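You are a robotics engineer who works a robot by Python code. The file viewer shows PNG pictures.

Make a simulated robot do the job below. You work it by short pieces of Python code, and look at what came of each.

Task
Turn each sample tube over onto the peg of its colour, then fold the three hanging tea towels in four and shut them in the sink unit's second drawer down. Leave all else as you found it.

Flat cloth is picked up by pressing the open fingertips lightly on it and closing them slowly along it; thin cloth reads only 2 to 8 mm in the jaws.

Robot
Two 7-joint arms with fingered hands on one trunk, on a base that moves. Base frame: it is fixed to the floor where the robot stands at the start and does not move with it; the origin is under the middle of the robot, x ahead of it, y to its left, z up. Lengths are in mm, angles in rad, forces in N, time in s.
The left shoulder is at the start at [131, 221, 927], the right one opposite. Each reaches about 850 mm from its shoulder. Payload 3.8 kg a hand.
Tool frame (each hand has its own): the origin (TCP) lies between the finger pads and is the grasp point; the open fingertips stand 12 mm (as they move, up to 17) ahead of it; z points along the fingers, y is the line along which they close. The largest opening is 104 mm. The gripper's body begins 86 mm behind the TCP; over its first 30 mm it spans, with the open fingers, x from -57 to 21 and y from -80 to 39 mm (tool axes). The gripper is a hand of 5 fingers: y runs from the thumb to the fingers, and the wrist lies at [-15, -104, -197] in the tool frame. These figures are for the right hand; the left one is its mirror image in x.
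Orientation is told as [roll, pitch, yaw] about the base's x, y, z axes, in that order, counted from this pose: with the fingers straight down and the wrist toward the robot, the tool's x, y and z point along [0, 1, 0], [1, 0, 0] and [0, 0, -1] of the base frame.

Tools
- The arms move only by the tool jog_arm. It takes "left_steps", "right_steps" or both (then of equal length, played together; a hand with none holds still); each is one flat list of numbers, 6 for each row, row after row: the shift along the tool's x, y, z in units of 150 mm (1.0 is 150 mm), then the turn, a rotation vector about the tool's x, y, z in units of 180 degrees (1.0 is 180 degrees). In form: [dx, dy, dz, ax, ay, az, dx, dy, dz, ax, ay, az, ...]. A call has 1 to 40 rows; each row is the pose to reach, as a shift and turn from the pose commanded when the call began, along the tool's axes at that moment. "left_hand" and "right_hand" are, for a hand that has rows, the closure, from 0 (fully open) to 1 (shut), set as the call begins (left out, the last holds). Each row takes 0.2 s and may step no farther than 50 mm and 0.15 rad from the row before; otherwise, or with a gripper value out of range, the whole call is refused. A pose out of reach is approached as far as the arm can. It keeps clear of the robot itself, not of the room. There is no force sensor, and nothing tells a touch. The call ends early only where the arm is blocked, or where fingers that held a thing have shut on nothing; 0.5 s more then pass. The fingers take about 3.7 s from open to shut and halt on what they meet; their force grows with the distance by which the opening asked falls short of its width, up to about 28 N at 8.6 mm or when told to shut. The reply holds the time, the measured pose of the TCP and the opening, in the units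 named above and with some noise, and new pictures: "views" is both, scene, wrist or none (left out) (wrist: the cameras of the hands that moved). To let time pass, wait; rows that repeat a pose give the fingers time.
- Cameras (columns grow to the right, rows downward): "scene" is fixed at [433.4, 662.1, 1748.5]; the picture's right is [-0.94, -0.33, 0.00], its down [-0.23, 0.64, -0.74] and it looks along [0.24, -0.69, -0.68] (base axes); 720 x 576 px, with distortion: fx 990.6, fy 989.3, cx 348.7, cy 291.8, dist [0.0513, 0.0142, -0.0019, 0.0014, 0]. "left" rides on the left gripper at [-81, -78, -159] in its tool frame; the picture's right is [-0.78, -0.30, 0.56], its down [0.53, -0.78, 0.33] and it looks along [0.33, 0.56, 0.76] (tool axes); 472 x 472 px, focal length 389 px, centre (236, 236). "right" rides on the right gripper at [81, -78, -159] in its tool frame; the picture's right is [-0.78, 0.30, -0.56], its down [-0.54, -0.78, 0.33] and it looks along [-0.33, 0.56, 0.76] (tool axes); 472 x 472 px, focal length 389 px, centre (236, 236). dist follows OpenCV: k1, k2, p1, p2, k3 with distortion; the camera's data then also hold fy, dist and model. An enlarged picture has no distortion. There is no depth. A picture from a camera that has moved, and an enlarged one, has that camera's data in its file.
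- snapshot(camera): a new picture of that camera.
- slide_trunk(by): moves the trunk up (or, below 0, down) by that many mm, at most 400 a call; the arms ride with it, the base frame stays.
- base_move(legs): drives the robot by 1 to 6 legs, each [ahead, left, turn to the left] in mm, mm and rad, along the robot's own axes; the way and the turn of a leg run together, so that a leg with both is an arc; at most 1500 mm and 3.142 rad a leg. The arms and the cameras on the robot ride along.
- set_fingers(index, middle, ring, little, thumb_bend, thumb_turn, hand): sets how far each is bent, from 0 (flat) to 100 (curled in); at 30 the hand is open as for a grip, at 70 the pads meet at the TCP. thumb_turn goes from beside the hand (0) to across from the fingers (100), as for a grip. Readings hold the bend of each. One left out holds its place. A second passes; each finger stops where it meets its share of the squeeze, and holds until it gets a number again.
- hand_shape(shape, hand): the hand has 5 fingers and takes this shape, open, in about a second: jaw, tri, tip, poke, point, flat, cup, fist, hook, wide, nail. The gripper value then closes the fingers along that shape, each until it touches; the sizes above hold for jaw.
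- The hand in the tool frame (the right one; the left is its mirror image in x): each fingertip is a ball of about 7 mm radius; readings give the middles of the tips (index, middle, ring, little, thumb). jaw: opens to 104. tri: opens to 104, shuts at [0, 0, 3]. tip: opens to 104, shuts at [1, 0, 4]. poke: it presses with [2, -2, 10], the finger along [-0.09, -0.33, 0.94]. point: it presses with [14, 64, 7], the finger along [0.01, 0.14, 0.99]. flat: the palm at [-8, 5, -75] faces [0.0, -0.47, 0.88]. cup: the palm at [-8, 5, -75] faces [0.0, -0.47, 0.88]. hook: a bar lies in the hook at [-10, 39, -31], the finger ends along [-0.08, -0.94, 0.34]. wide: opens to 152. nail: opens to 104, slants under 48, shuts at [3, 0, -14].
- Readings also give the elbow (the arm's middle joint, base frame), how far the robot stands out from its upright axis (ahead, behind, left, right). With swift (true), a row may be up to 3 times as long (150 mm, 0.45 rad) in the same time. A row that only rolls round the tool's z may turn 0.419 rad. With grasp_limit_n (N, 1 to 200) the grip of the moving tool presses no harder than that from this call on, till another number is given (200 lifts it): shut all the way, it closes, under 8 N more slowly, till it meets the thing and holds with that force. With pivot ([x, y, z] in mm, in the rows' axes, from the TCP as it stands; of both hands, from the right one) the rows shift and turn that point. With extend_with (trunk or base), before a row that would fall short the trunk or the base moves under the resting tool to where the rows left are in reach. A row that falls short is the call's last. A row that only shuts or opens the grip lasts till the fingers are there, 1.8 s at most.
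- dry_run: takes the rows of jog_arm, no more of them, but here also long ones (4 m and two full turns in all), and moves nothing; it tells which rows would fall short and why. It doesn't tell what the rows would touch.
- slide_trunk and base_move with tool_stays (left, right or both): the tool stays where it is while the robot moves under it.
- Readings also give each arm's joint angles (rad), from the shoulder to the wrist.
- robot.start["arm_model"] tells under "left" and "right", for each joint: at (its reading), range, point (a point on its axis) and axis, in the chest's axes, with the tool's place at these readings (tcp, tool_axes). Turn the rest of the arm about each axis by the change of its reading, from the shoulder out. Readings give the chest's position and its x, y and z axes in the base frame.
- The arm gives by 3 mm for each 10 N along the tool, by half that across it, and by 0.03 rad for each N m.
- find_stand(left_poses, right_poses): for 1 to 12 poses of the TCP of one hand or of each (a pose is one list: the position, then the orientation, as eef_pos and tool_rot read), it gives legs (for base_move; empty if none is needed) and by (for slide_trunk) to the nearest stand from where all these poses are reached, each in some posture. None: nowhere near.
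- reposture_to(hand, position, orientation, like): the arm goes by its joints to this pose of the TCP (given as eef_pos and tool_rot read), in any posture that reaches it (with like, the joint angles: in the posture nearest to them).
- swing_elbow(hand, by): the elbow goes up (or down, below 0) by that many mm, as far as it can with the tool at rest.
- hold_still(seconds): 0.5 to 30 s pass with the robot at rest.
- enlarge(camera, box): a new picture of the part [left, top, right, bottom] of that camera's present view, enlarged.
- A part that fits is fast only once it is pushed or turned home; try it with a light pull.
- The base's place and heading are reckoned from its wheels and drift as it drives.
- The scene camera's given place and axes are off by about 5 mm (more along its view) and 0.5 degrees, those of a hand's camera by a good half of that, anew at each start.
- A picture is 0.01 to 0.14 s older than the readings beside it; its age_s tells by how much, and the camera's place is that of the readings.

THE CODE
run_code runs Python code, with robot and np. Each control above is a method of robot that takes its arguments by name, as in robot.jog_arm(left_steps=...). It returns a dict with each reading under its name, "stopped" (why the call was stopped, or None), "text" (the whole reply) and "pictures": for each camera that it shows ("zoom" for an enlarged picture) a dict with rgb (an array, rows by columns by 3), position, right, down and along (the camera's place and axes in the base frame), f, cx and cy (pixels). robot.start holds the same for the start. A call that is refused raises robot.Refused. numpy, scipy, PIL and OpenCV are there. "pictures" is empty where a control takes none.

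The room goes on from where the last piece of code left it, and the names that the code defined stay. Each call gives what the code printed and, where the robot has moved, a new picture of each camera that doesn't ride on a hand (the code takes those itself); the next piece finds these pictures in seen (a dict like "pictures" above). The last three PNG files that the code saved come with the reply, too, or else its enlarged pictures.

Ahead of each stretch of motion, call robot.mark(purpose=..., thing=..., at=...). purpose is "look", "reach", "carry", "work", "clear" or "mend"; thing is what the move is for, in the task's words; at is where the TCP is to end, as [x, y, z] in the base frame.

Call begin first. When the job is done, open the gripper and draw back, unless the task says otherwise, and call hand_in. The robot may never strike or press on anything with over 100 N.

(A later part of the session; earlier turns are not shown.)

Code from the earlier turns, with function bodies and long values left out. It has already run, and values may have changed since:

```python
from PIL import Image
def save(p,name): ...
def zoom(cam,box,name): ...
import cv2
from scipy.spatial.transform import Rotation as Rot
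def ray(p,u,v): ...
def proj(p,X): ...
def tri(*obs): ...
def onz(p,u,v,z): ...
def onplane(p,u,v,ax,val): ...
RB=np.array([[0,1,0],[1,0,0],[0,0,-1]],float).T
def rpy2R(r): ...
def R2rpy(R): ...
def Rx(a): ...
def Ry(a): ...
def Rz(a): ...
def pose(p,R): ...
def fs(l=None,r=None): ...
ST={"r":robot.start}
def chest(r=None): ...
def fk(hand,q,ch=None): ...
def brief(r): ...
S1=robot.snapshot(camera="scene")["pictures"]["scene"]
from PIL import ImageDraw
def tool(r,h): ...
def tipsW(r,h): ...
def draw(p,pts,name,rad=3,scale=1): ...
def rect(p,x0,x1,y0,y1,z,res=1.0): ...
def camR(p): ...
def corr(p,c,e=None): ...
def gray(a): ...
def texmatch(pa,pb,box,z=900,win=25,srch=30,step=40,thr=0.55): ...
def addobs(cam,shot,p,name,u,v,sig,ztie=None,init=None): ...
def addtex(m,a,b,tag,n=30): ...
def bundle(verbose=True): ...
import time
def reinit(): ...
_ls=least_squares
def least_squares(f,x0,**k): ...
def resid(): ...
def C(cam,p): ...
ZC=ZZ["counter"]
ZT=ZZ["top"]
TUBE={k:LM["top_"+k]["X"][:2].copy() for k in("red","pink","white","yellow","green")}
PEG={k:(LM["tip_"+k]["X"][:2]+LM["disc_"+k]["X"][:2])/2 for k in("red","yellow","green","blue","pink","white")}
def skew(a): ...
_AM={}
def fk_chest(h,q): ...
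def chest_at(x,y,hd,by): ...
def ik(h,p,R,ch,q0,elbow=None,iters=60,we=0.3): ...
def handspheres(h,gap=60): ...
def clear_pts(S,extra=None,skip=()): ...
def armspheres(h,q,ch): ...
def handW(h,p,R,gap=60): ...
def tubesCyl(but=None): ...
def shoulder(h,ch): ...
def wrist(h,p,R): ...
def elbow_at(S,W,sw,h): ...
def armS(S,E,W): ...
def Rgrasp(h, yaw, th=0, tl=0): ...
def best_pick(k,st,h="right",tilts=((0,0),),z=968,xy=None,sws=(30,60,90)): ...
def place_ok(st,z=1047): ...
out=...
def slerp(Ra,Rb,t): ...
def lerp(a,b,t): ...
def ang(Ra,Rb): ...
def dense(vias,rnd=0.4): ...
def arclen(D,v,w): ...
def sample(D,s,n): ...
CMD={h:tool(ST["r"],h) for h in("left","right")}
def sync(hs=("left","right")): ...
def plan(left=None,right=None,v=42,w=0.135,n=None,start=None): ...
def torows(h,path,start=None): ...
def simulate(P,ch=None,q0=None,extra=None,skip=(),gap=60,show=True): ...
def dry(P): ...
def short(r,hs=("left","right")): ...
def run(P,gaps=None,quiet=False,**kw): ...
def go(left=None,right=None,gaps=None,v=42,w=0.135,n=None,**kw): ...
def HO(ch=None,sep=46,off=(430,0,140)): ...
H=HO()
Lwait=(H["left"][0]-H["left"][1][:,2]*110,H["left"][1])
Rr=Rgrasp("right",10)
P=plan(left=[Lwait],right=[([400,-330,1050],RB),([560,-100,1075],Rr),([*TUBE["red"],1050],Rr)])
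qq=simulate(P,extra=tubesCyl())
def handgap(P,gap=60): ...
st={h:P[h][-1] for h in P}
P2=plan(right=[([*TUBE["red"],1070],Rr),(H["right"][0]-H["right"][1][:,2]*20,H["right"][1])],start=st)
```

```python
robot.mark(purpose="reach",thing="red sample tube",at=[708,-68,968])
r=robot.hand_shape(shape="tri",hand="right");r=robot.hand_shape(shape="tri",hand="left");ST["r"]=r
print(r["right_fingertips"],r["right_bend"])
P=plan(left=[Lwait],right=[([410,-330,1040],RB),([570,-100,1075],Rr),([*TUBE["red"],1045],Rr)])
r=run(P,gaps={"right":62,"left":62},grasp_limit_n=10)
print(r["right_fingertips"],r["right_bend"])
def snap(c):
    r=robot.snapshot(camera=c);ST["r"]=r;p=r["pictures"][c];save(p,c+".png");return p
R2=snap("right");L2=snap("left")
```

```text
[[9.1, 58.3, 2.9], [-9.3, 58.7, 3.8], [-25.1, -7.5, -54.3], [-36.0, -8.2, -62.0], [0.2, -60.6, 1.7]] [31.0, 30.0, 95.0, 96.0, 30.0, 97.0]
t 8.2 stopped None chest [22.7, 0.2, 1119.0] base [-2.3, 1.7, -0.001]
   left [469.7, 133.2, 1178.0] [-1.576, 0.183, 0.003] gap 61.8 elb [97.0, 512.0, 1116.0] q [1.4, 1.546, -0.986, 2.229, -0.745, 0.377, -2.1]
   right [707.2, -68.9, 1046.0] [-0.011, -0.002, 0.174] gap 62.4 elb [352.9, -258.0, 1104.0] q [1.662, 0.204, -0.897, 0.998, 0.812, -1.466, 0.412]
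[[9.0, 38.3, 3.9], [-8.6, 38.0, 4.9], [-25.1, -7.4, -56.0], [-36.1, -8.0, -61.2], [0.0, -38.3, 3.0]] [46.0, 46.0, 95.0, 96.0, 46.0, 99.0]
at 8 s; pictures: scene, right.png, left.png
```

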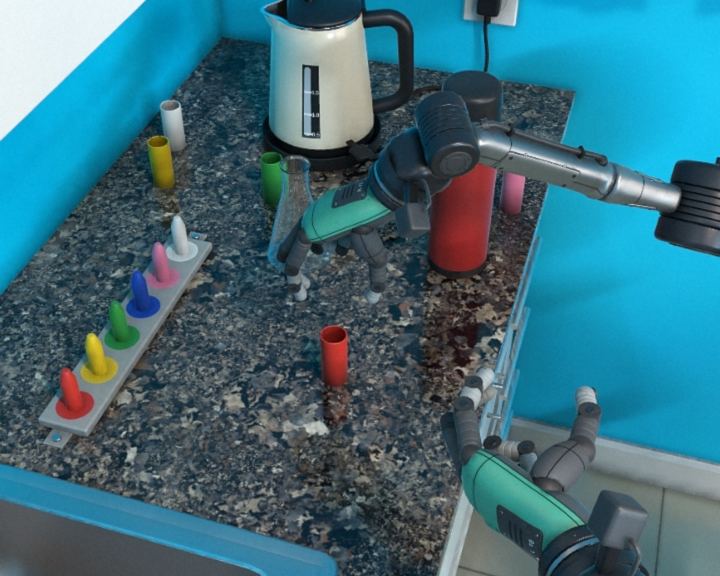

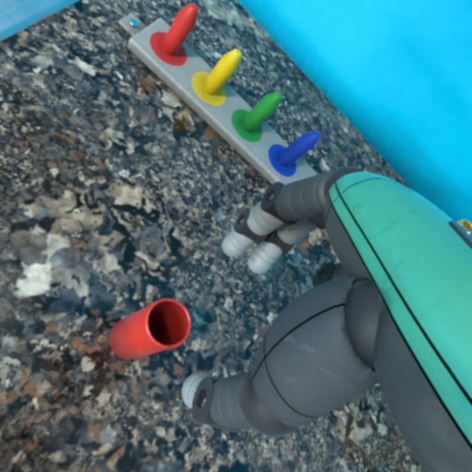

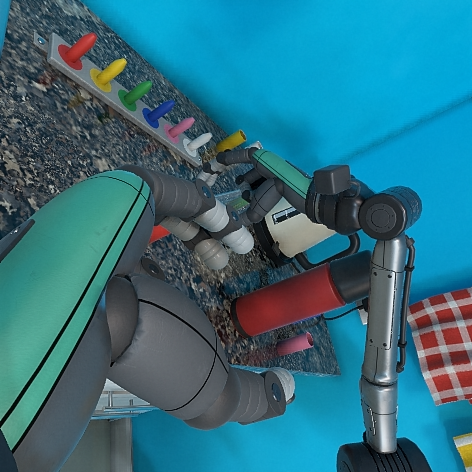

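```python
from scipy.ndimage import map_coordinates
from scipy.optimize import minimize
def zoomat(cam,X,half_mm,pic=None):
    p=C(cam,pic or robot.snapshot(camera=cam)["pictures"][cam]);u,v=proj(p,X);d=(np.array(X)-p["position"])@p["along"];s=half_mm*p["f"]/d
    Hh,W=p["rgb"].shape[:2];s=min(s,min(Hh,W)/2)
    u=np.clip(u,s,W-s);v=np.clip(v,s,Hh-s)
    return C(cam,robot.enlarge(camera=cam,box=[float(u-s),float(v-s),float(u+s),float(v+s)])["pictures"]["zoom"])
def basis(a):
    a=np.array(a,float);a/=np.linalg.norm(a);e=np.cross(a,[1,0,0] if abs(a[0])<.8 else [0,1,0]);e/=np.linalg.norm(e);return e,np.cross(a,e)
def circ(c,a,r,n=48):
    e,f=basis(a);t=np.linspace(0,2*np.pi,n,endpoint=False)[:,None];return np.array(c)+r*(np.cos(t)*e+np.sin(t)*f)
def tube_curves(p,top,a,L=70,r=15,ri=13.5):
    # top: centre of the end that faces +a
    top=np.array(top,float);a=np.array(a,float);v=p["position"]-top;vp=v-a*(v@a);d=np.linalg.norm(vp);vp/=d;s=np.cross(a,vp);al=np.arccos(r/d)
    cs=[circ(top,a,r),circ(top-a*L,a,r)]
    if ri: cs.append(circ(top,a,ri))
    for sg in(1,-1):
        o=r*(np.cos(al)*vp+sg*np.sin(al)*s);cs.append(top+o-a*np.linspace(0,L,16)[:,None])
    return cs
def overlay(p,curves,name=None,col=(255,255,0)):
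    im=Image.fromarray(np.asarray(p["rgb"]).astype(np.uint8));d=ImageDraw.Draw(im)
    for c in curves:
        for u,v in np.atleast_2d(proj(p,c)): d.ellipse([u-1,v-1,u+1,v+1],fill=col)
    if name: im.save(name)
    return np.array(im)
def edge_score(img,p,curve,closed):
    uv=proj(p,curve);t=np.roll(uv,-1,0)-np.roll(uv,1,0) if closed else np.gradient(uv,axis=0)
    n=np.stack([t[:,1],-t[:,0]],1);n/=np.linalg.norm(n,axis=1)[:,None]+1e-9
    g=np.stack([map_coordinates(img[...,c],(uv+1.5*n)[:,::-1].T,order=1,mode="nearest")-map_coordinates(img[...,c],(uv-1.5*n)[:,::-1].T,order=1,mode="nearest") for c in range(3)],1)
    return np.sqrt(np.linalg.norm(g,axis=1))
def fit_stand(p,xy,z=None,rng=12):
    z=z or ZT;img=cv2.GaussianBlur(np.asarray(p["rgb"]).astype(np.float32),(0,0),1.3);up=np.array([0,0,1.])
    def sc(x):
        cs=tube_curves(p,[x[0],x[1],z],up)
        return -(edge_score(img,p,cs[0],1).sum()+edge_score(img,p,cs[2],1).sum()+edge_score(img,p,cs[3],0).sum()+edge_score(img,p,cs[4],0).sum())
    g=np.arange(-rng,rng+.1,1.0);b=min((sc((xy[0]+i,xy[1]+j)),i,j) for i in g for j in g)
    x=np.array([xy[0]+b[1],xy[1]+b[2]]);s=minimize(sc,x,method="Nelder-Mead",options=dict(initial_simplex=x+np.array([[0,0],[.6,0],[0,.6]]),xatol=.05,fatol=.1))
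    return s.x
def meas_tube(k,cam="right",rng=10):
    z=zoomat(cam,[*TUBE[k],ZT-25],48);xy=fit_stand(z,TUBE[k],rng=rng)
    overlay(z,tube_curves(z,[*xy,ZT],[0,0,1]),"m.png");print(k,"seen at",xy,"map",TUBE[k]);return xy
xy=meas_tube("red")
zs=zoomat("scene",tool(ST["r"],"right")[0],75);draw(zs,tipsW(ST["r"],"right"),"a.png")
```

```text
red seen at [711.09 -64.7 ] map [708.13 -68.49]
Traceback (most recent call last):
  File "code24", line 44, in <module>
    zs=zoomat("scene",tool(ST["r"],"right")[0],75);draw(zs,tipsW(ST["r"],"right"),"a.png")
                      ~~~~^^^^^^^^^^^^^^^^^
  File "code10", line 3, in tool
    def tool(r,h): return np.array(r[h+"_eef_pos"],float),rpy2R(r[h+"_tool_rot"])
                                   ~^^^^^^^^^^^^^^
KeyError: 'right_eef_pos'
at 8 s; pictures: m.png
```

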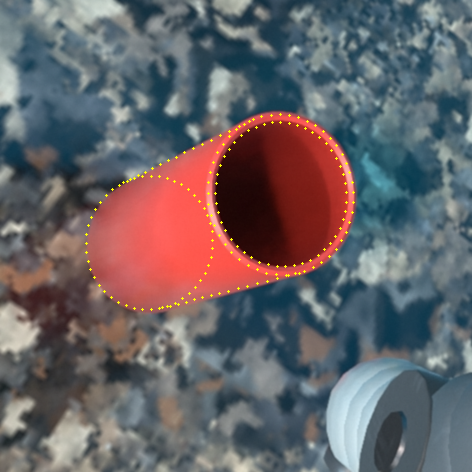

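```python
print(ST["r"].keys())
ST["r"]=r
def snap(c):
    o=robot.snapshot(camera=c);p=o["pictures"][c];save(p,c+".png");return p
zs=zoomat("scene",tool(ST["r"],"right")[0],75);draw(zs,tipsW(ST["r"],"right"),"a.png")
print(proj(zs,tipsW(ST["r"],"right")))
def localize(cam,pic,box=(520,1150,-700,200),show=True,step=30,z=None):
    # offset (dx,dy,dz,yaw) such that a point seen by this camera in the told frame + offset = map
    z=z or ZC;pm=C("scene",S1);pc=C(cam,pic)
    m=[o for o in texmatch(pm,pc,box,z=z,win=20,srch=25,step=step) if o[4]>0.75]
    if len(m)<4: print("few matches",len(m));return None
    X=np.array([o[2] for o in m]);uv=np.array([o[1] for o in m]);c0=pc["position"]
    def res(e): return np.concatenate([(proj(corr(pc,np.zeros(6),e),X)-uv).ravel()/0.5,e[3:5]/4,e[5:]/15])
    s=_ls(res,np.zeros(6),loss="cauchy")
    if show: print(cam,"n",len(m),"pose error",s.x,"med res",np.median(np.abs(s.fun)).round(2))
    return s.x
eR=localize("right",R2);eL=localize("left",L2)
```

```text
dict_keys(['stopped', 'text', 'taken', 'pictures'])
[[208.76 307.63]
 [223.23 265.49]
 [402.19  64.31]
 [411.39  21.72]
 [505.57 313.14]]
right n 80 pose error [  1.22  -7.84  -5.7   12.6    0.82 -11.39] med res 0.18
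left n 112 pose error [ 1.64 -2.59  0.99  2.28 -6.12 -5.4 ] med res 0.11
at 8 s; pictures: a.png
```

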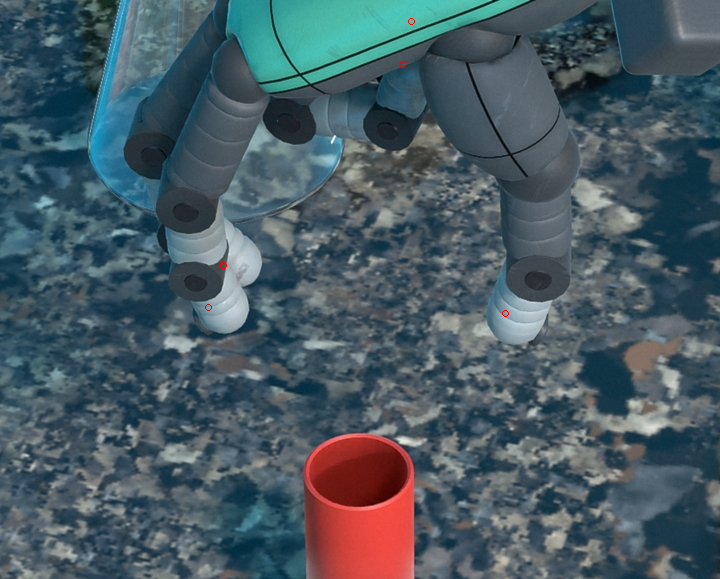

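```python
def totold(e,c0,P): return c0+Rot.from_rotvec(e[3:]*1e-3).as_matrix().T@(np.array(P,float)-c0-e[:3])
def meas_tube(k,cam="right",rng=6,box=None):
    pic=robot.snapshot(camera=cam)["pictures"][cam];x,y=TUBE[k]
    e=localize(cam,pic,box or (520,1150,max(-760,y-330),min(200,y+330)),step=25);c0=C(cam,pic)["position"]
    z=zoomat(cam,totold(e,c0,[x,y,ZT-25]),48,pic);z=corr(z,np.zeros(6),e)
    xy=fit_stand(z,TUBE[k],rng=rng);overlay(z,tube_curves(z,[*xy,ZT],[0,0,1]),"m.png")
    T=totold(e,c0,[*xy,ZT]);print(k,"in map",xy,"was",TUBE[k],"told",T);return T,e
T,e=meas_tube("red")
tgt=T+[0,0,-12]
print(tgt)
if np.linalg.norm(tgt[:2]-TUBE["red"])<12:
    r=go(right=[(tgt+[0,0,35],Rr),(tgt,Rr)],v=25)
    za=zoomat("right",tgt,60);save(za,"a.png")
```

```text
right n 121 pose error [  1.25  -7.79  -5.61  12.45   1.01 -11.54] med res 0.2
red in map [708.8  -68.72] was [708.13 -68.49] told [708.49 -62.61 986.35]
[708.49 -62.61 974.35]
t 9.8 stopped None chest [23.1, 0.1, 1117.8] base [-2.3, 1.7, -0.001]
   right [708.2, -63.8, 975.3] [-0.007, -0.005, 0.172] gap 62.4 elb [348.1, -268.9, 1066.0] q [1.538, 0.248, -0.953, 1.084, 0.785, -1.368, 0.473]
at 10 s; pictures: scene, m.png, a.png
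```

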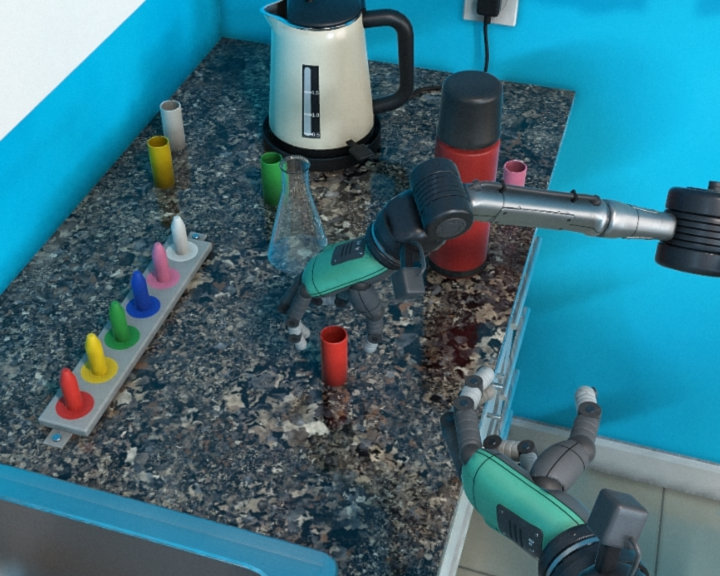

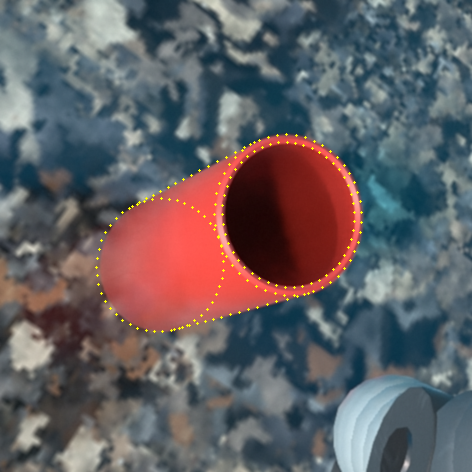

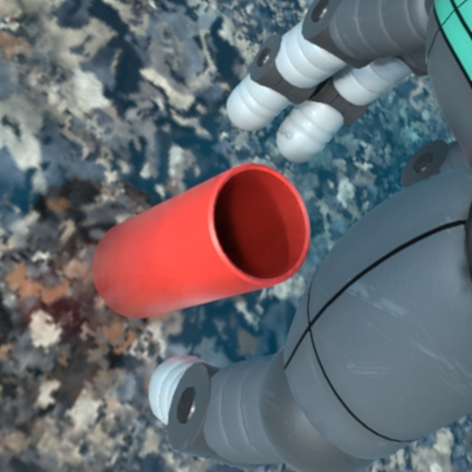

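```python
def grip(gaps,n=1,**kw):
    k={}
    for h,g in gaps.items(): k[h+"_steps"]=[0.]*6*n;k[h+"_hand"]=float(np.clip(1-g/104,0,1))
    r=robot.jog_arm(**k,**kw);ST["r"]=r
    print("t",r["time"],r["stopped"],{h:(r[h+"_finger_gap"],np.round(r[h+"_fingertips"])[[0,1,4]].tolist()) for h in gaps});return r
r=grip({"right":0},grasp_limit_n=10)
print(r["text"][-400:])
za=zoomat("right",tgt,60);overlay(za,tube_curves(za,T,[0,0,1]),"a.png")
zs=zoomat("scene",tgt,60);save(zs,"b.png")
```

```text
t 12.2 None {'right': (21.4, [[9.0, 16.0, 4.0], [-9.0, 16.0, 4.0], [0.0, -22.0, 3.0]])}
[1.539, 0.246, -0.953, 1.08, 0.785, -1.368, 0.473]
right_elbow: [348.1, -268.9, 1066.0]
right joints allow a turn about the tool's z of: [1.047, -0.873]
trunk travel left (down, up): [-192.0, 264.0]
robot x, y, heading: [-2.3, 1.7, -0.001]
stands out: [760.0, 320.0, 580.0, 350.0]
chest position: [23.1, 0.1, 1117.7]
chest axes: [[0.9832, 0.0, -0.1825], [0.0, 1.0, -0.0001], [0.1825, 0.0001, 0.9832]]
at 12 s; pictures: scene, a.png, b.png
```

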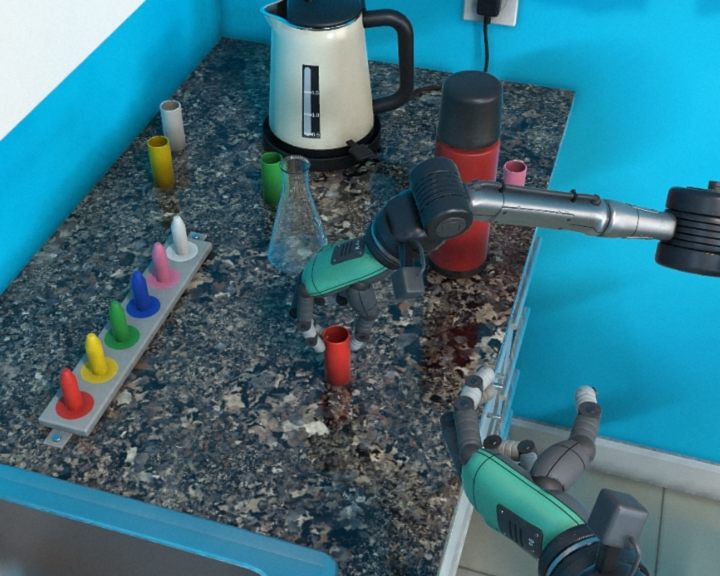

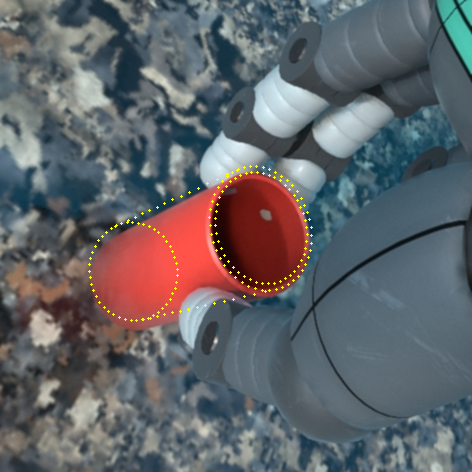

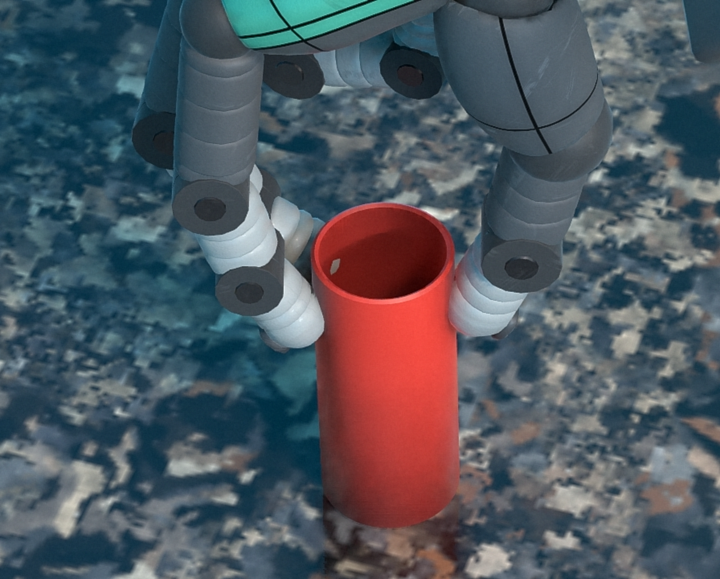

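```python
H=HO()
P=plan(right=[(tgt+[0,0,100],Rr,40),H["right"]])
qq=simulate(P,extra=tubesCyl("red"),gap=30);o=dry(P)
if "every row" in o["text"]:
    robot.mark(purpose="carry",thing="red sample tube",at=[float(x) for x in H["right"][0]])
    r=run(P)
    L3=snap("left");R3=snap("right")
```

```text
right 16 rows; hand (69, 'counter15', 0) arm (103, 'thermos11', 6) err 0.0 jm 0.22 q [ 0.76  0.41 -0.15  2.29  1.1  -1.18  1.68] elbow [ 234. -333.  901.]
DRY: every row is in reach
t 16.0 stopped None chest [22.9, 0.1, 1118.3] base [-2.3, 1.7, -0.001]
   right [470.6, -22.0, 1177.7] [1.571, 0.183, 0.0] gap 21.1 elb [234.1, -334.8, 903.0] q [0.764, 0.417, -0.154, 2.292, 1.103, -1.173, 1.686]
at 16 s; pictures: scene, left.png, right.png
```

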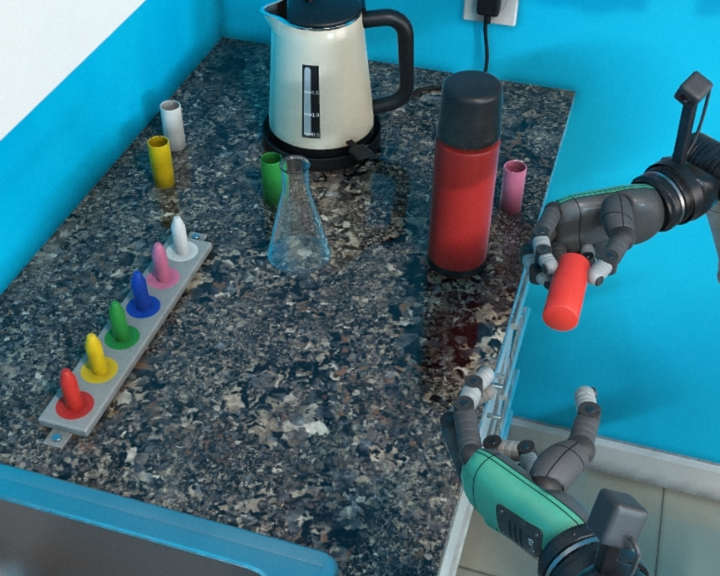

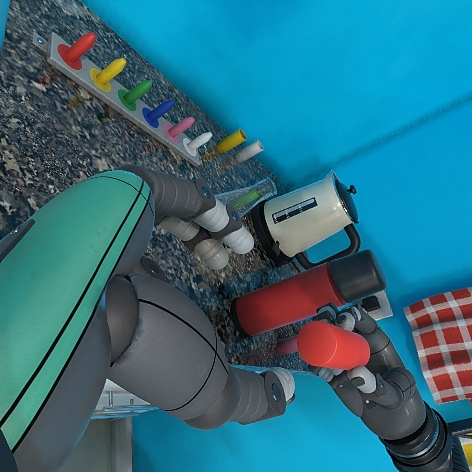

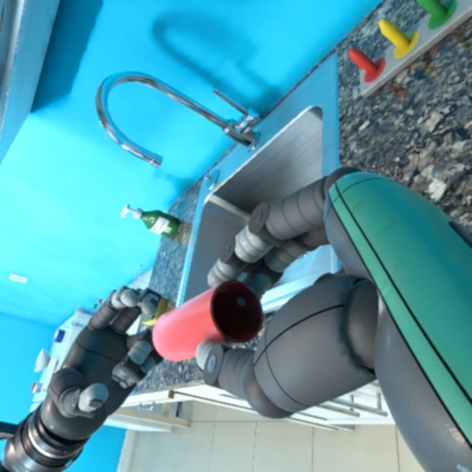

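```python
def color_prob(p,k):
    rgb=np.asarray(p["rgb"]).astype(np.float32);return cv2.GaussianBlur(rgb,(0,0),1.3)
def fit_free(ps,end,a,rng=8,prior=(6,0.05),open_end=False,verbose=True):
    # end: centre of the end that faces +a; silhouette fit in one or more pictures
    end=np.array(end,float);a=np.array(a,float);e1,e2=basis(a);imgs=[color_prob(p,0) for p in ps]
    def un(x):
        aa=a+e1*x[3]/60+e2*x[4]/60;return end+x[:3],aa/np.linalg.norm(aa)
    def sc(x,pr=1):
        c,aa=un(x);s=0
        for p,img in zip(ps,imgs):
            cs=tube_curves(p,c,aa);v=p["position"]-c;front=v@aa>0
            vp=v-aa*(v@aa);vp/=np.linalg.norm(vp)
            near,far,cn,cf=(cs[0],cs[1],c,c-70*aa) if front else (cs[1],cs[0],c-70*aa,c)
            wn=np.where((near-cn)@vp<0,1,.4);wf=((far-cf)@vp>0)*1.
            s+=(edge_score(img,p,near,1)*wn).sum()+(edge_score(img,p,far,1)*wf).sum()+1.3*(edge_score(img,p,cs[3],0).sum()+edge_score(img,p,cs[4],0).sum())
        return -s+pr*5*((x[:3]**2).sum()/prior[0]**2+(x[3:]**2).sum()/(60*prior[1])**2)
    p=ps[0];g=np.arange(-rng,rng+.1,1.0)
    cand=sorted(((sc(np.r_[i*p["right"]+j*p["down"],0,0]),i,j) for i in g for j in g))[:3]
    best=None
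    for _,i,j in cand:
        for dd in(-4,0,4):
            x=np.r_[i*p["right"]+j*p["down"]+dd*(end-p["position"])/np.linalg.norm(end-p["position"]),0,0]
            s=minimize(sc,x,method="Nelder-Mead",options=dict(initial_simplex=x+np.vstack([np.zeros(5),np.eye(5)*1.2]),xatol=.05,fatol=.1,maxfev=400))
            if best is None or s.fun<best.fun:best=s
    return un(best.x)
def intool(h,P,r=None):
    p,R=tool(r or ST["r"],h);return R.T@(np.array(P)-p)
pr,RR=tool(ST["r"],"right");a0=RR[:,2];end0=pr+RR@[0,-2.5,59]
zl=zoomat("left",end0-30*a0,55);zr=zoomat("right",end0-35*a0,55);zs=zoomat("scene",end0-30*a0,55)
t=time.time()
cl,al=fit_free([zl],end0,a0,rng=12);print("left only",cl,al,time.time()-t)
cr,ar=fit_free([zr],end0,a0,rng=4);print("right only",cr,ar,"in tool",intool("right",cr),RR.T@ar)
eL=localize("left",L3);c0=C("left",L3)["position"];zl2=corr(zl,np.zeros(6),eL)
cm,am=fit_free([zl2,zs],cl+eL[:3],al,rng=3);print("both",cm,am,"in left told",totold(eL,c0,cm))
Image.fromarray(np.hstack([overlay(zl,tube_curves(zl,cl,al,ri=0)),overlay(zr,tube_curves(zr,cr,ar,ri=0))])).save("a.png")
overlay(zs,tube_curves(zs,cm,am,ri=0),"b.png");print("nominal",end0,a0)
```

```text
left only [ 466.71   35.78 1172.46] [-0.02  1.   -0.02] 1.181504249572754
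right only [ 468.6    37.95 1177.75] [-0.02  1.   -0.03] in tool [-0.33 -1.98 59.95] [-0.03 -0.02  1.  ]
left n 124 pose error [ 1.63 -2.57  1.    2.28 -6.23 -5.68] med res 0.1
both [ 466.63   36.47 1174.93] [-0.02  1.   -0.01] in left told [ 465.86   39.15 1174.15]
nominal [ 468.14   37.   1178.17] [0. 1. 0.]
at 16 s; pictures: a.png, b.png
```

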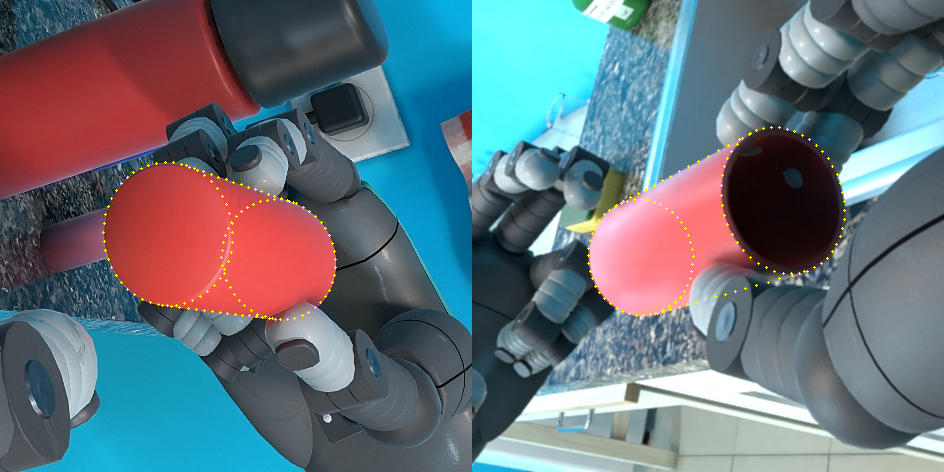

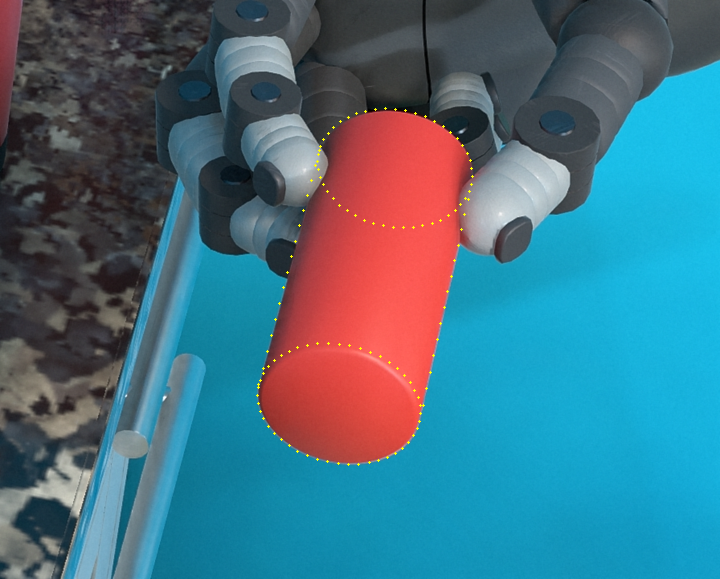

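```python
def alignz(R,z):
    z=np.array(z,float);z/=np.linalg.norm(z);v=np.cross(R[:,2],z);s=np.linalg.norm(v)
    return R if s<1e-9 else Rot.from_rotvec(v/s*np.arctan2(s,R[:,2]@z)).as_matrix()@R
end=np.array([466.1,38,1173.7]);a=np.array([-0.02,1,-0.015])
Rl=alignz(H["left"][1],-a);tl=end+Rl@[0,2.5,12]
robot.mark(purpose="reach",thing="red sample tube",at=[float(x) for x in tl])
r=go(left=[(tl-Rl[:,2]*40,Rl),(tl,Rl)],v=28)
zl=zoomat("left",tl,60);overlay(zl,tube_curves(zl,end,a,ri=0),"a.png")
zs=zoomat("scene",tl,70);save(zs,"b.png")
```

```text
t 17.6 stopped None chest [22.8, 0.2, 1118.7] base [-2.3, 1.7, -0.001]
   left [466.5, 26.1, 1174.7] [-1.585, 0.184, 0.019] gap 61.8 elb [181.1, 488.9, 1101.1] q [1.562, 1.244, -1.143, 2.327, -1.941, 0.361, -0.93]
at 18 s; pictures: scene, a.png, b.png
```

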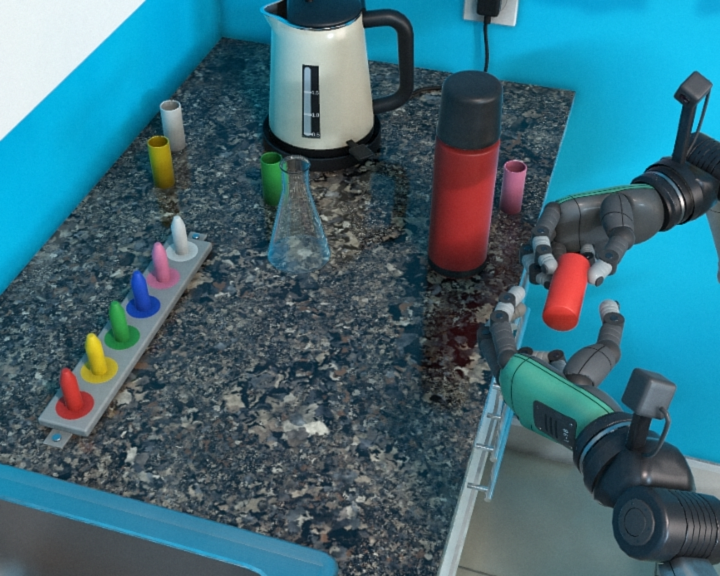

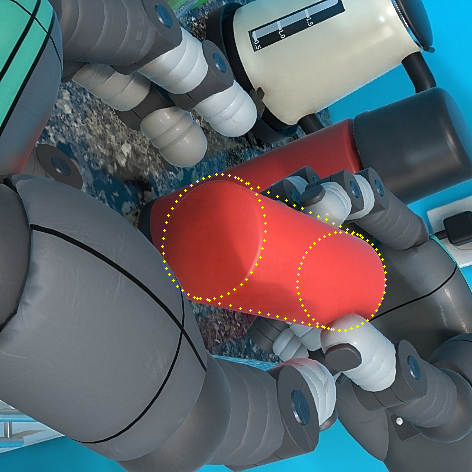

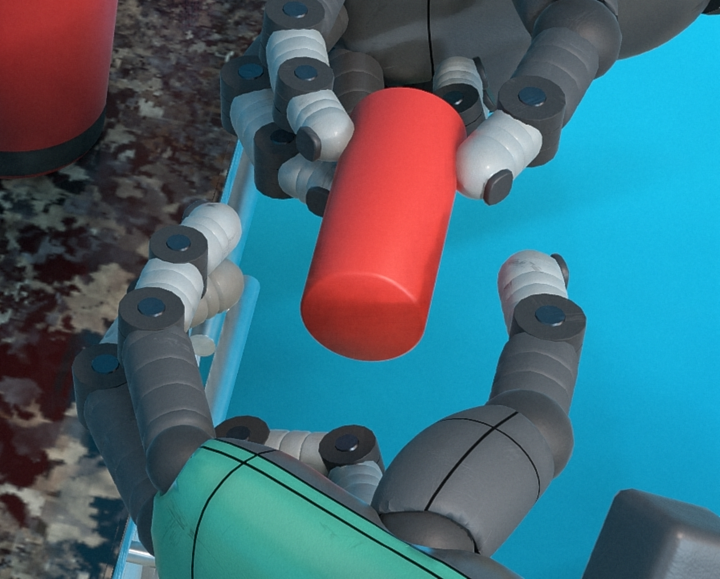

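```python
r=grip({"left":0},grasp_limit_n=10)
zs=zoomat("scene",tl,70);save(zs,"b.png")
Rp=Rgrasp("right",5)
pr,RR=CMD["right"]
viaP=[(pr-RR[:,2]*70,RR,30),([450,-300,1150],slerp(RR,Rp,.6)),([520,-450,1075],Rp),([*TUBE["pink"],1045],Rp)]
P=plan(right=viaP);qq=simulate(P,extra=tubesCyl());o=dry(P)
```

```text
t 20.0 None {'left': (21.8, [[-9.0, 15.0, 3.0], [9.0, 16.0, 4.0], [-1.0, -22.0, 3.0]])}
right 17 rows; hand (56, 't_pink28', 16) arm (140, 'thermos13', 16) err 0.0 jm 0.2 q [ 1.2   0.99 -0.3   1.42  1.07 -1.61 -0.03] elbow [ 220. -460. 1047.]
DRY: every row is in reach
at 20 s; pictures: scene, b.png
```

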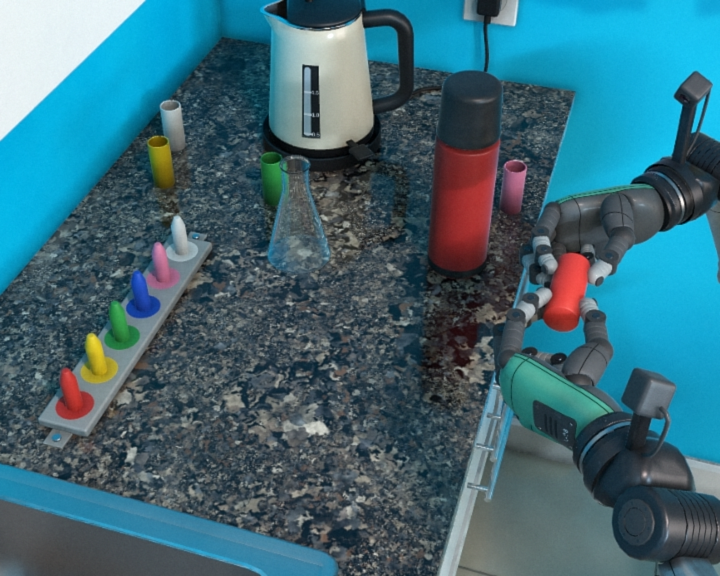

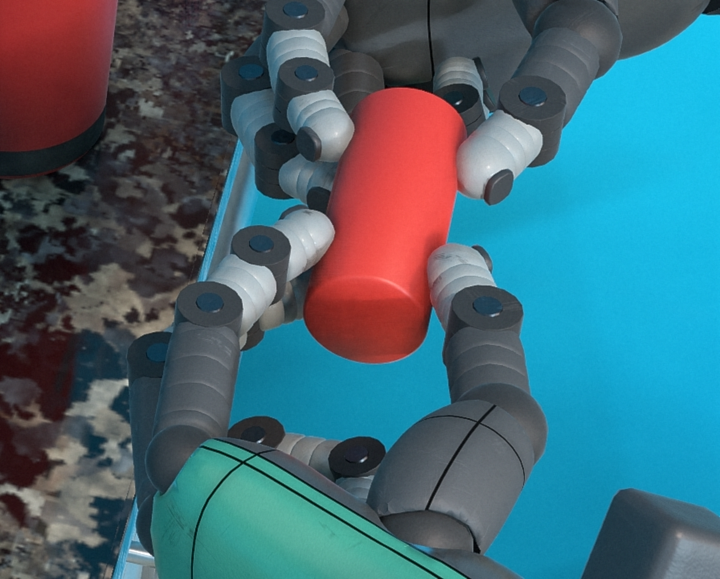

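```python
robot.mark(purpose="clear",thing="red sample tube",at=[float(x) for x in pr-RR[:,2]*70])
r=grip({"right":58})
robot.mark(purpose="reach",thing="pink sample tube",at=[588,-450,968])
r=run(P)
print("left gap",r["left_finger_gap"])
T,e=meas_tube("pink")
R4=snap("right")
pl,RL=tool(ST["r"],"left")
def held_left(show="a.png"):
    pl,RL=tool(ST["r"],"left");m0=pl+RL@[0,-2.5,58]
    z=zoomat("left",m0-30*RL[:,2],55);c,a=fit_free([z],m0,RL[:,2],rng=6,prior=(4,.06))
    if show: overlay(z,tube_curves(z,c,a,ri=0),show)
    print("mouth in left tool",intool("left",c),"axis",RL.T@a);return intool("left",c),RL.T@a
mo,ax=held_left()
```

```text
t 21.7 None {'right': (58.9, [[9.0, 36.0, 4.0], [-10.0, 37.0, 4.0], [-0.0, -37.0, 4.0]])}
t 25.7 stopped None chest [23.5, 0.0, 1116.8] base [-2.3, 1.7, -0.001]
   right [586.1, -450.3, 1047.8] [0.0, 0.003, 0.087] gap 58.9 elb [217.1, -465.0, 1054.2] q [1.237, 1.021, -0.358, 1.415, 1.112, -1.595, -0.019]
left gap 21.1
right n 52 pose error [ -0.99  -3.06  -4.65   6.    -1.22 -11.25] med res 0.2
pink in map [ 587.33 -449.08] was [ 587.77 -449.68] told [ 588.85 -446.41  984.85]
mouth in left tool [ 2.94 -0.78 59.85] axis [ 0.01 -0.    1.  ]
at 26 s; pictures: scene, m.png, right.png, a.png
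```

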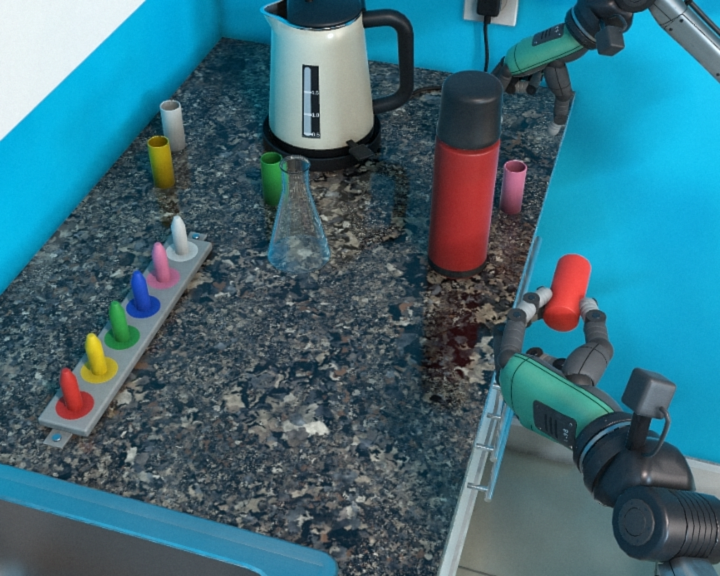

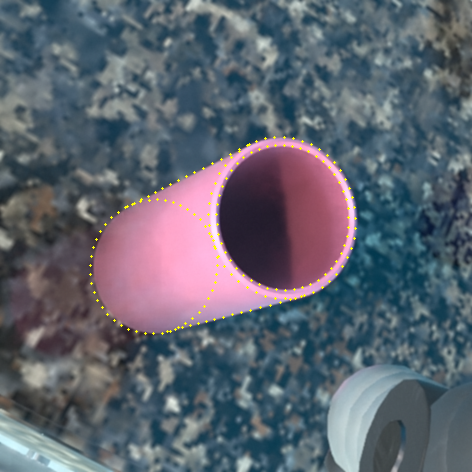

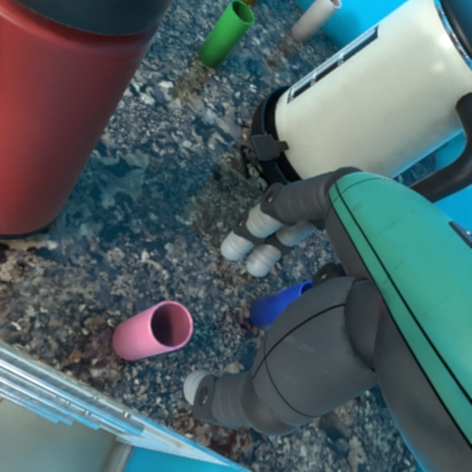

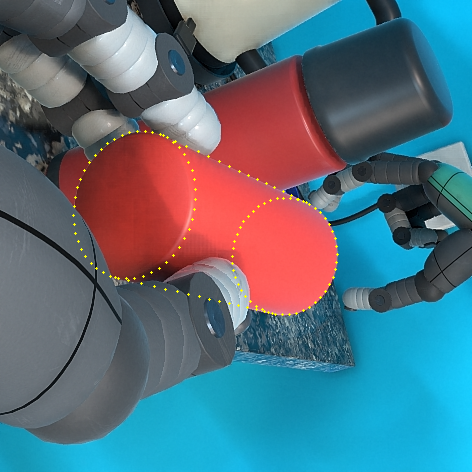

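```python
TUBE["pink"]=np.array([587.3,-449.1])
def descend_grip(T,R):
    tgt=T+R@[0,2.5,12]
    r=go(right=[(tgt+[0,0,35],R),(tgt,R)],v=25)
    r=grip({"right":0},grasp_limit_n=10);return tgt
eR4=e
zb=corr(zoomat("right",[678,-550,940],50),np.zeros(6),e);overlay(zb,tube_curves(zb,[678,-550,ZT],[0,0,1]),"b.png")
tgt=descend_grip(T,Rp)
za=zoomat("right",tgt,60);save(za,"a.png")
L4=snap("left")
```

```text
t 26.8 stopped None chest [23.6, 0.0, 1116.7] base [-2.3, 1.7, -0.001]
   right [589.7, -446.4, 974.8] [0.0, 0.002, 0.085] gap 58.9 elb [192.0, -471.0, 1027.1] q [1.0, 1.059, -0.318, 1.492, 1.126, -1.426, 0.009]
t 29.2 None {'right': (21.8, [[9.0, 15.0, 4.0], [-8.0, 18.0, 4.0], [0.0, -21.0, 3.0]])}
at 29 s; pictures: scene, b.png, a.png, left.png
```

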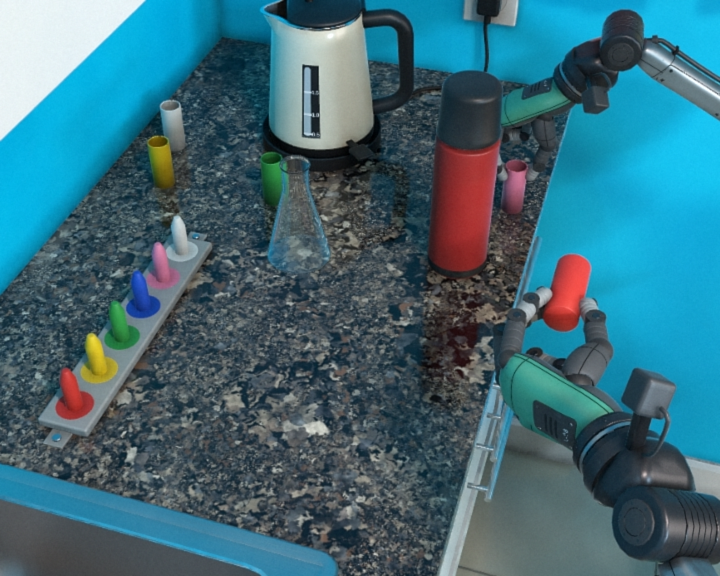

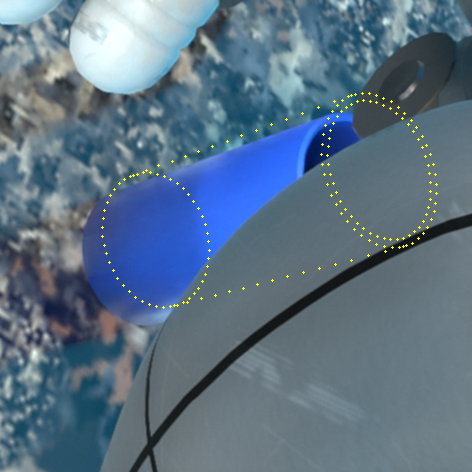

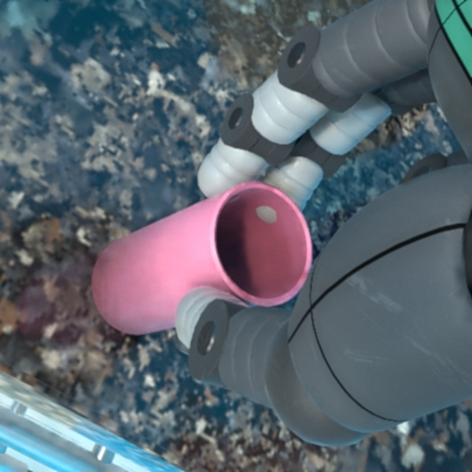

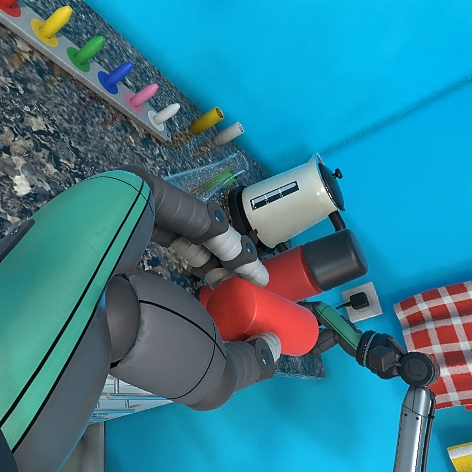

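```python
eL4=localize("left",L4);eL3=localize("left",L3)
L3c=corr(C("left",L3),np.zeros(6),eL3);L4c=corr(C("left",L4),np.zeros(6),eL4)
print("towel corner",tri((L3c,404,309),(L4c,394,304)))
for y in(-770,-720,-680): print(y,onplane(L4c,394,304,1,y),onplane(L4c,436,408,1,y),onplane(L4c,471,281,1,y),onplane(L4c,448,447,1,y))
TUBE["blue"]=fit_stand(zb,[670,-545],rng=8);print("blue",TUBE["blue"]);overlay(zb,tube_curves(zb,[*TUBE["blue"],ZT],[0,0,1]),"b.png")
stA=(225,-265,np.radians(-8),210);chA=chest_at(*stA);print(chA[0],shoulder("left",chA),shoulder("right",chA),place_ok(stA))
# poses to hold during the drive, given for stand A and brought back to here
ch210=chest_at(-2.3,1.7,0,210);H210=HO(ch210,off=(430,0,150))
Rw=(H210["right"][0]-H210["right"][1][:,2]*70-[0,0,60],H210["right"][1])
Lw=(H210["left"][0]-H210["left"][1][:,2]*110-[0,0,60],H210["left"][1])
P=plan(right=[(tgt+[0,0,90],Rp,30),([490,-400,1150],slerp(Rp,Rw[1],.3)),Rw],left=[Lw])
qq=simulate(P,extra=tubesCyl("pink"),gap=30);dry(P);print(handgap(P,30),Rw[0],Lw[0])
```

```text
left n 80 pose error [ 1.8  -1.93  1.08  2.59 -5.63 -4.35] med res 0.09
left n 124 pose error [ 1.63 -2.57  1.    2.28 -6.23 -5.68] med res 0.1
towel corner (array([ 632.57, -631.4 , 1144.16]), [1.2, 1.2])
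-770 [ 671.78 -770.   1124.9 ] [ 442.91 -770.   1131.74] [ 669.42 -770.   1292.32] [ 372.44 -770.   1127.25]
-720 [ 657.72 -720.   1132.28] [ 440.85 -720.   1138.76] [ 655.49 -720.   1290.93] [ 374.07 -720.   1134.51]
-680 [ 646.48 -680.   1138.18] [ 439.2  -680.   1144.38] [ 644.35 -680.   1289.82] [ 375.37 -680.   1140.31]
blue [ 670.63 -546.03]
[ 218.99 -264.16 1181.54] [ 288.84  -50.8  1178.38] [ 227.33 -488.5  1178.38] [582, 576, 574, 577, 584, 596]
left 16 rows; hand (203, 'counter22', 0) arm (271, 'counter13', 0) err 0.0 jm 0.18 q [ 1.61  1.62 -1.01  2.29 -0.73  0.41 -2.03] elbow [  74.  514. 1124.]
right 16 rows; hand (56, 'thermos2', 0) arm (121, 'thermos13', 0) err 0.0 jm 0.17 q [ 0.81  0.63  0.07  2.34  1.4  -1.17  1.67] elbow [ 223. -395.  936.]
DRY: every row is in reach
(200, 15) [ 432.23  -91.3  1236.76] [ 432.23  134.7  1236.76]
at 29 s; pictures: scene, b.png
```

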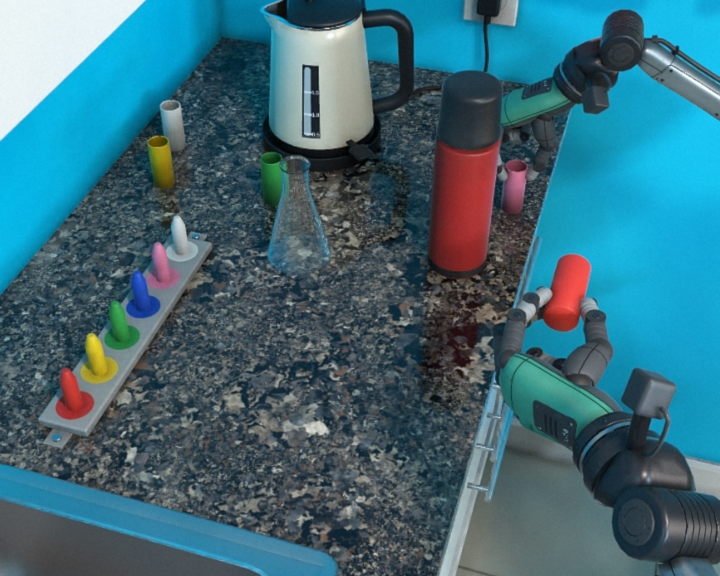

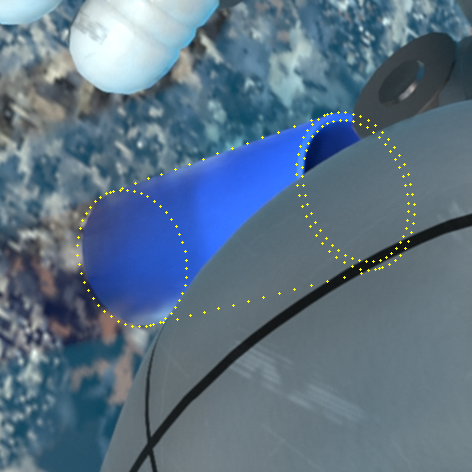

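```python
zt0=corr(C("left",robot.enlarge(camera="left",box=[322,262,472,472])["pictures"]["zoom"]),np.zeros(6),eL4)
robot.mark(purpose="carry",thing="pink sample tube",at=[432,-91,1297])
r=run(P)
r=robot.slide_trunk(by=60);short(r);sync()
print(r["chest axes"],r["stands out"])
L5=snap("left");eL5=localize("left",L5)
zt1=corr(C("left",robot.enlarge(camera="left",box=[272,212,472,472])["pictures"]["zoom"]),np.zeros(6),eL5)
Image.fromarray(np.hstack([zt0["rgb"],zt1["rgb"]])).save("a.png")
R5=snap("right")
```

```text
t 33.5 stopped None chest [23.2, 0.1, 1117.6] base [-2.3, 1.7, -0.001]
   left [429.3, 135.0, 1237.5] [-1.569, 0.082, 0.002] gap 21.1 elb [70.2, 513.9, 1126.2] q [1.593, 1.635, -0.988, 2.302, -0.717, 0.41, -2.033]
   right [431.6, -90.2, 1237.0] [1.565, 0.08, -0.004] gap 20.8 elb [204.9, -428.0, 959.1] q [0.798, 0.784, 0.033, 2.344, 1.457, -1.035, 1.696]
t 34.9 stopped None chest [2.4, 0.0, 1180.7] base [-2.3, 1.7, -0.001]
   left [429.9, 134.8, 1297.2] [-1.571, 0.082, -0.002] gap 21.1 elb [70.1, 512.9, 1187.0] q [1.22, 1.569, -0.724, 2.241, -0.75, 0.41, -2.053]
   right [432.2, -90.8, 1296.0] [1.565, 0.08, -0.002] gap 20.8 elb [184.8, -431.0, 1030.0] q [0.74, 0.803, -0.026, 2.281, 1.47, -0.981, 1.641]
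[[0.9939, 0.0, -0.1104], [0.0, 1.0, 0.0], [0.1104, 0.0, 0.9939]] [490.0, 320.0, 580.0, 510.0]
left n 47 pose error [ 1.46 -2.79  0.23  2.74 -6.08 -5.57] med res 0.09
at 35 s; pictures: scene, left.png, a.png, right.png
```

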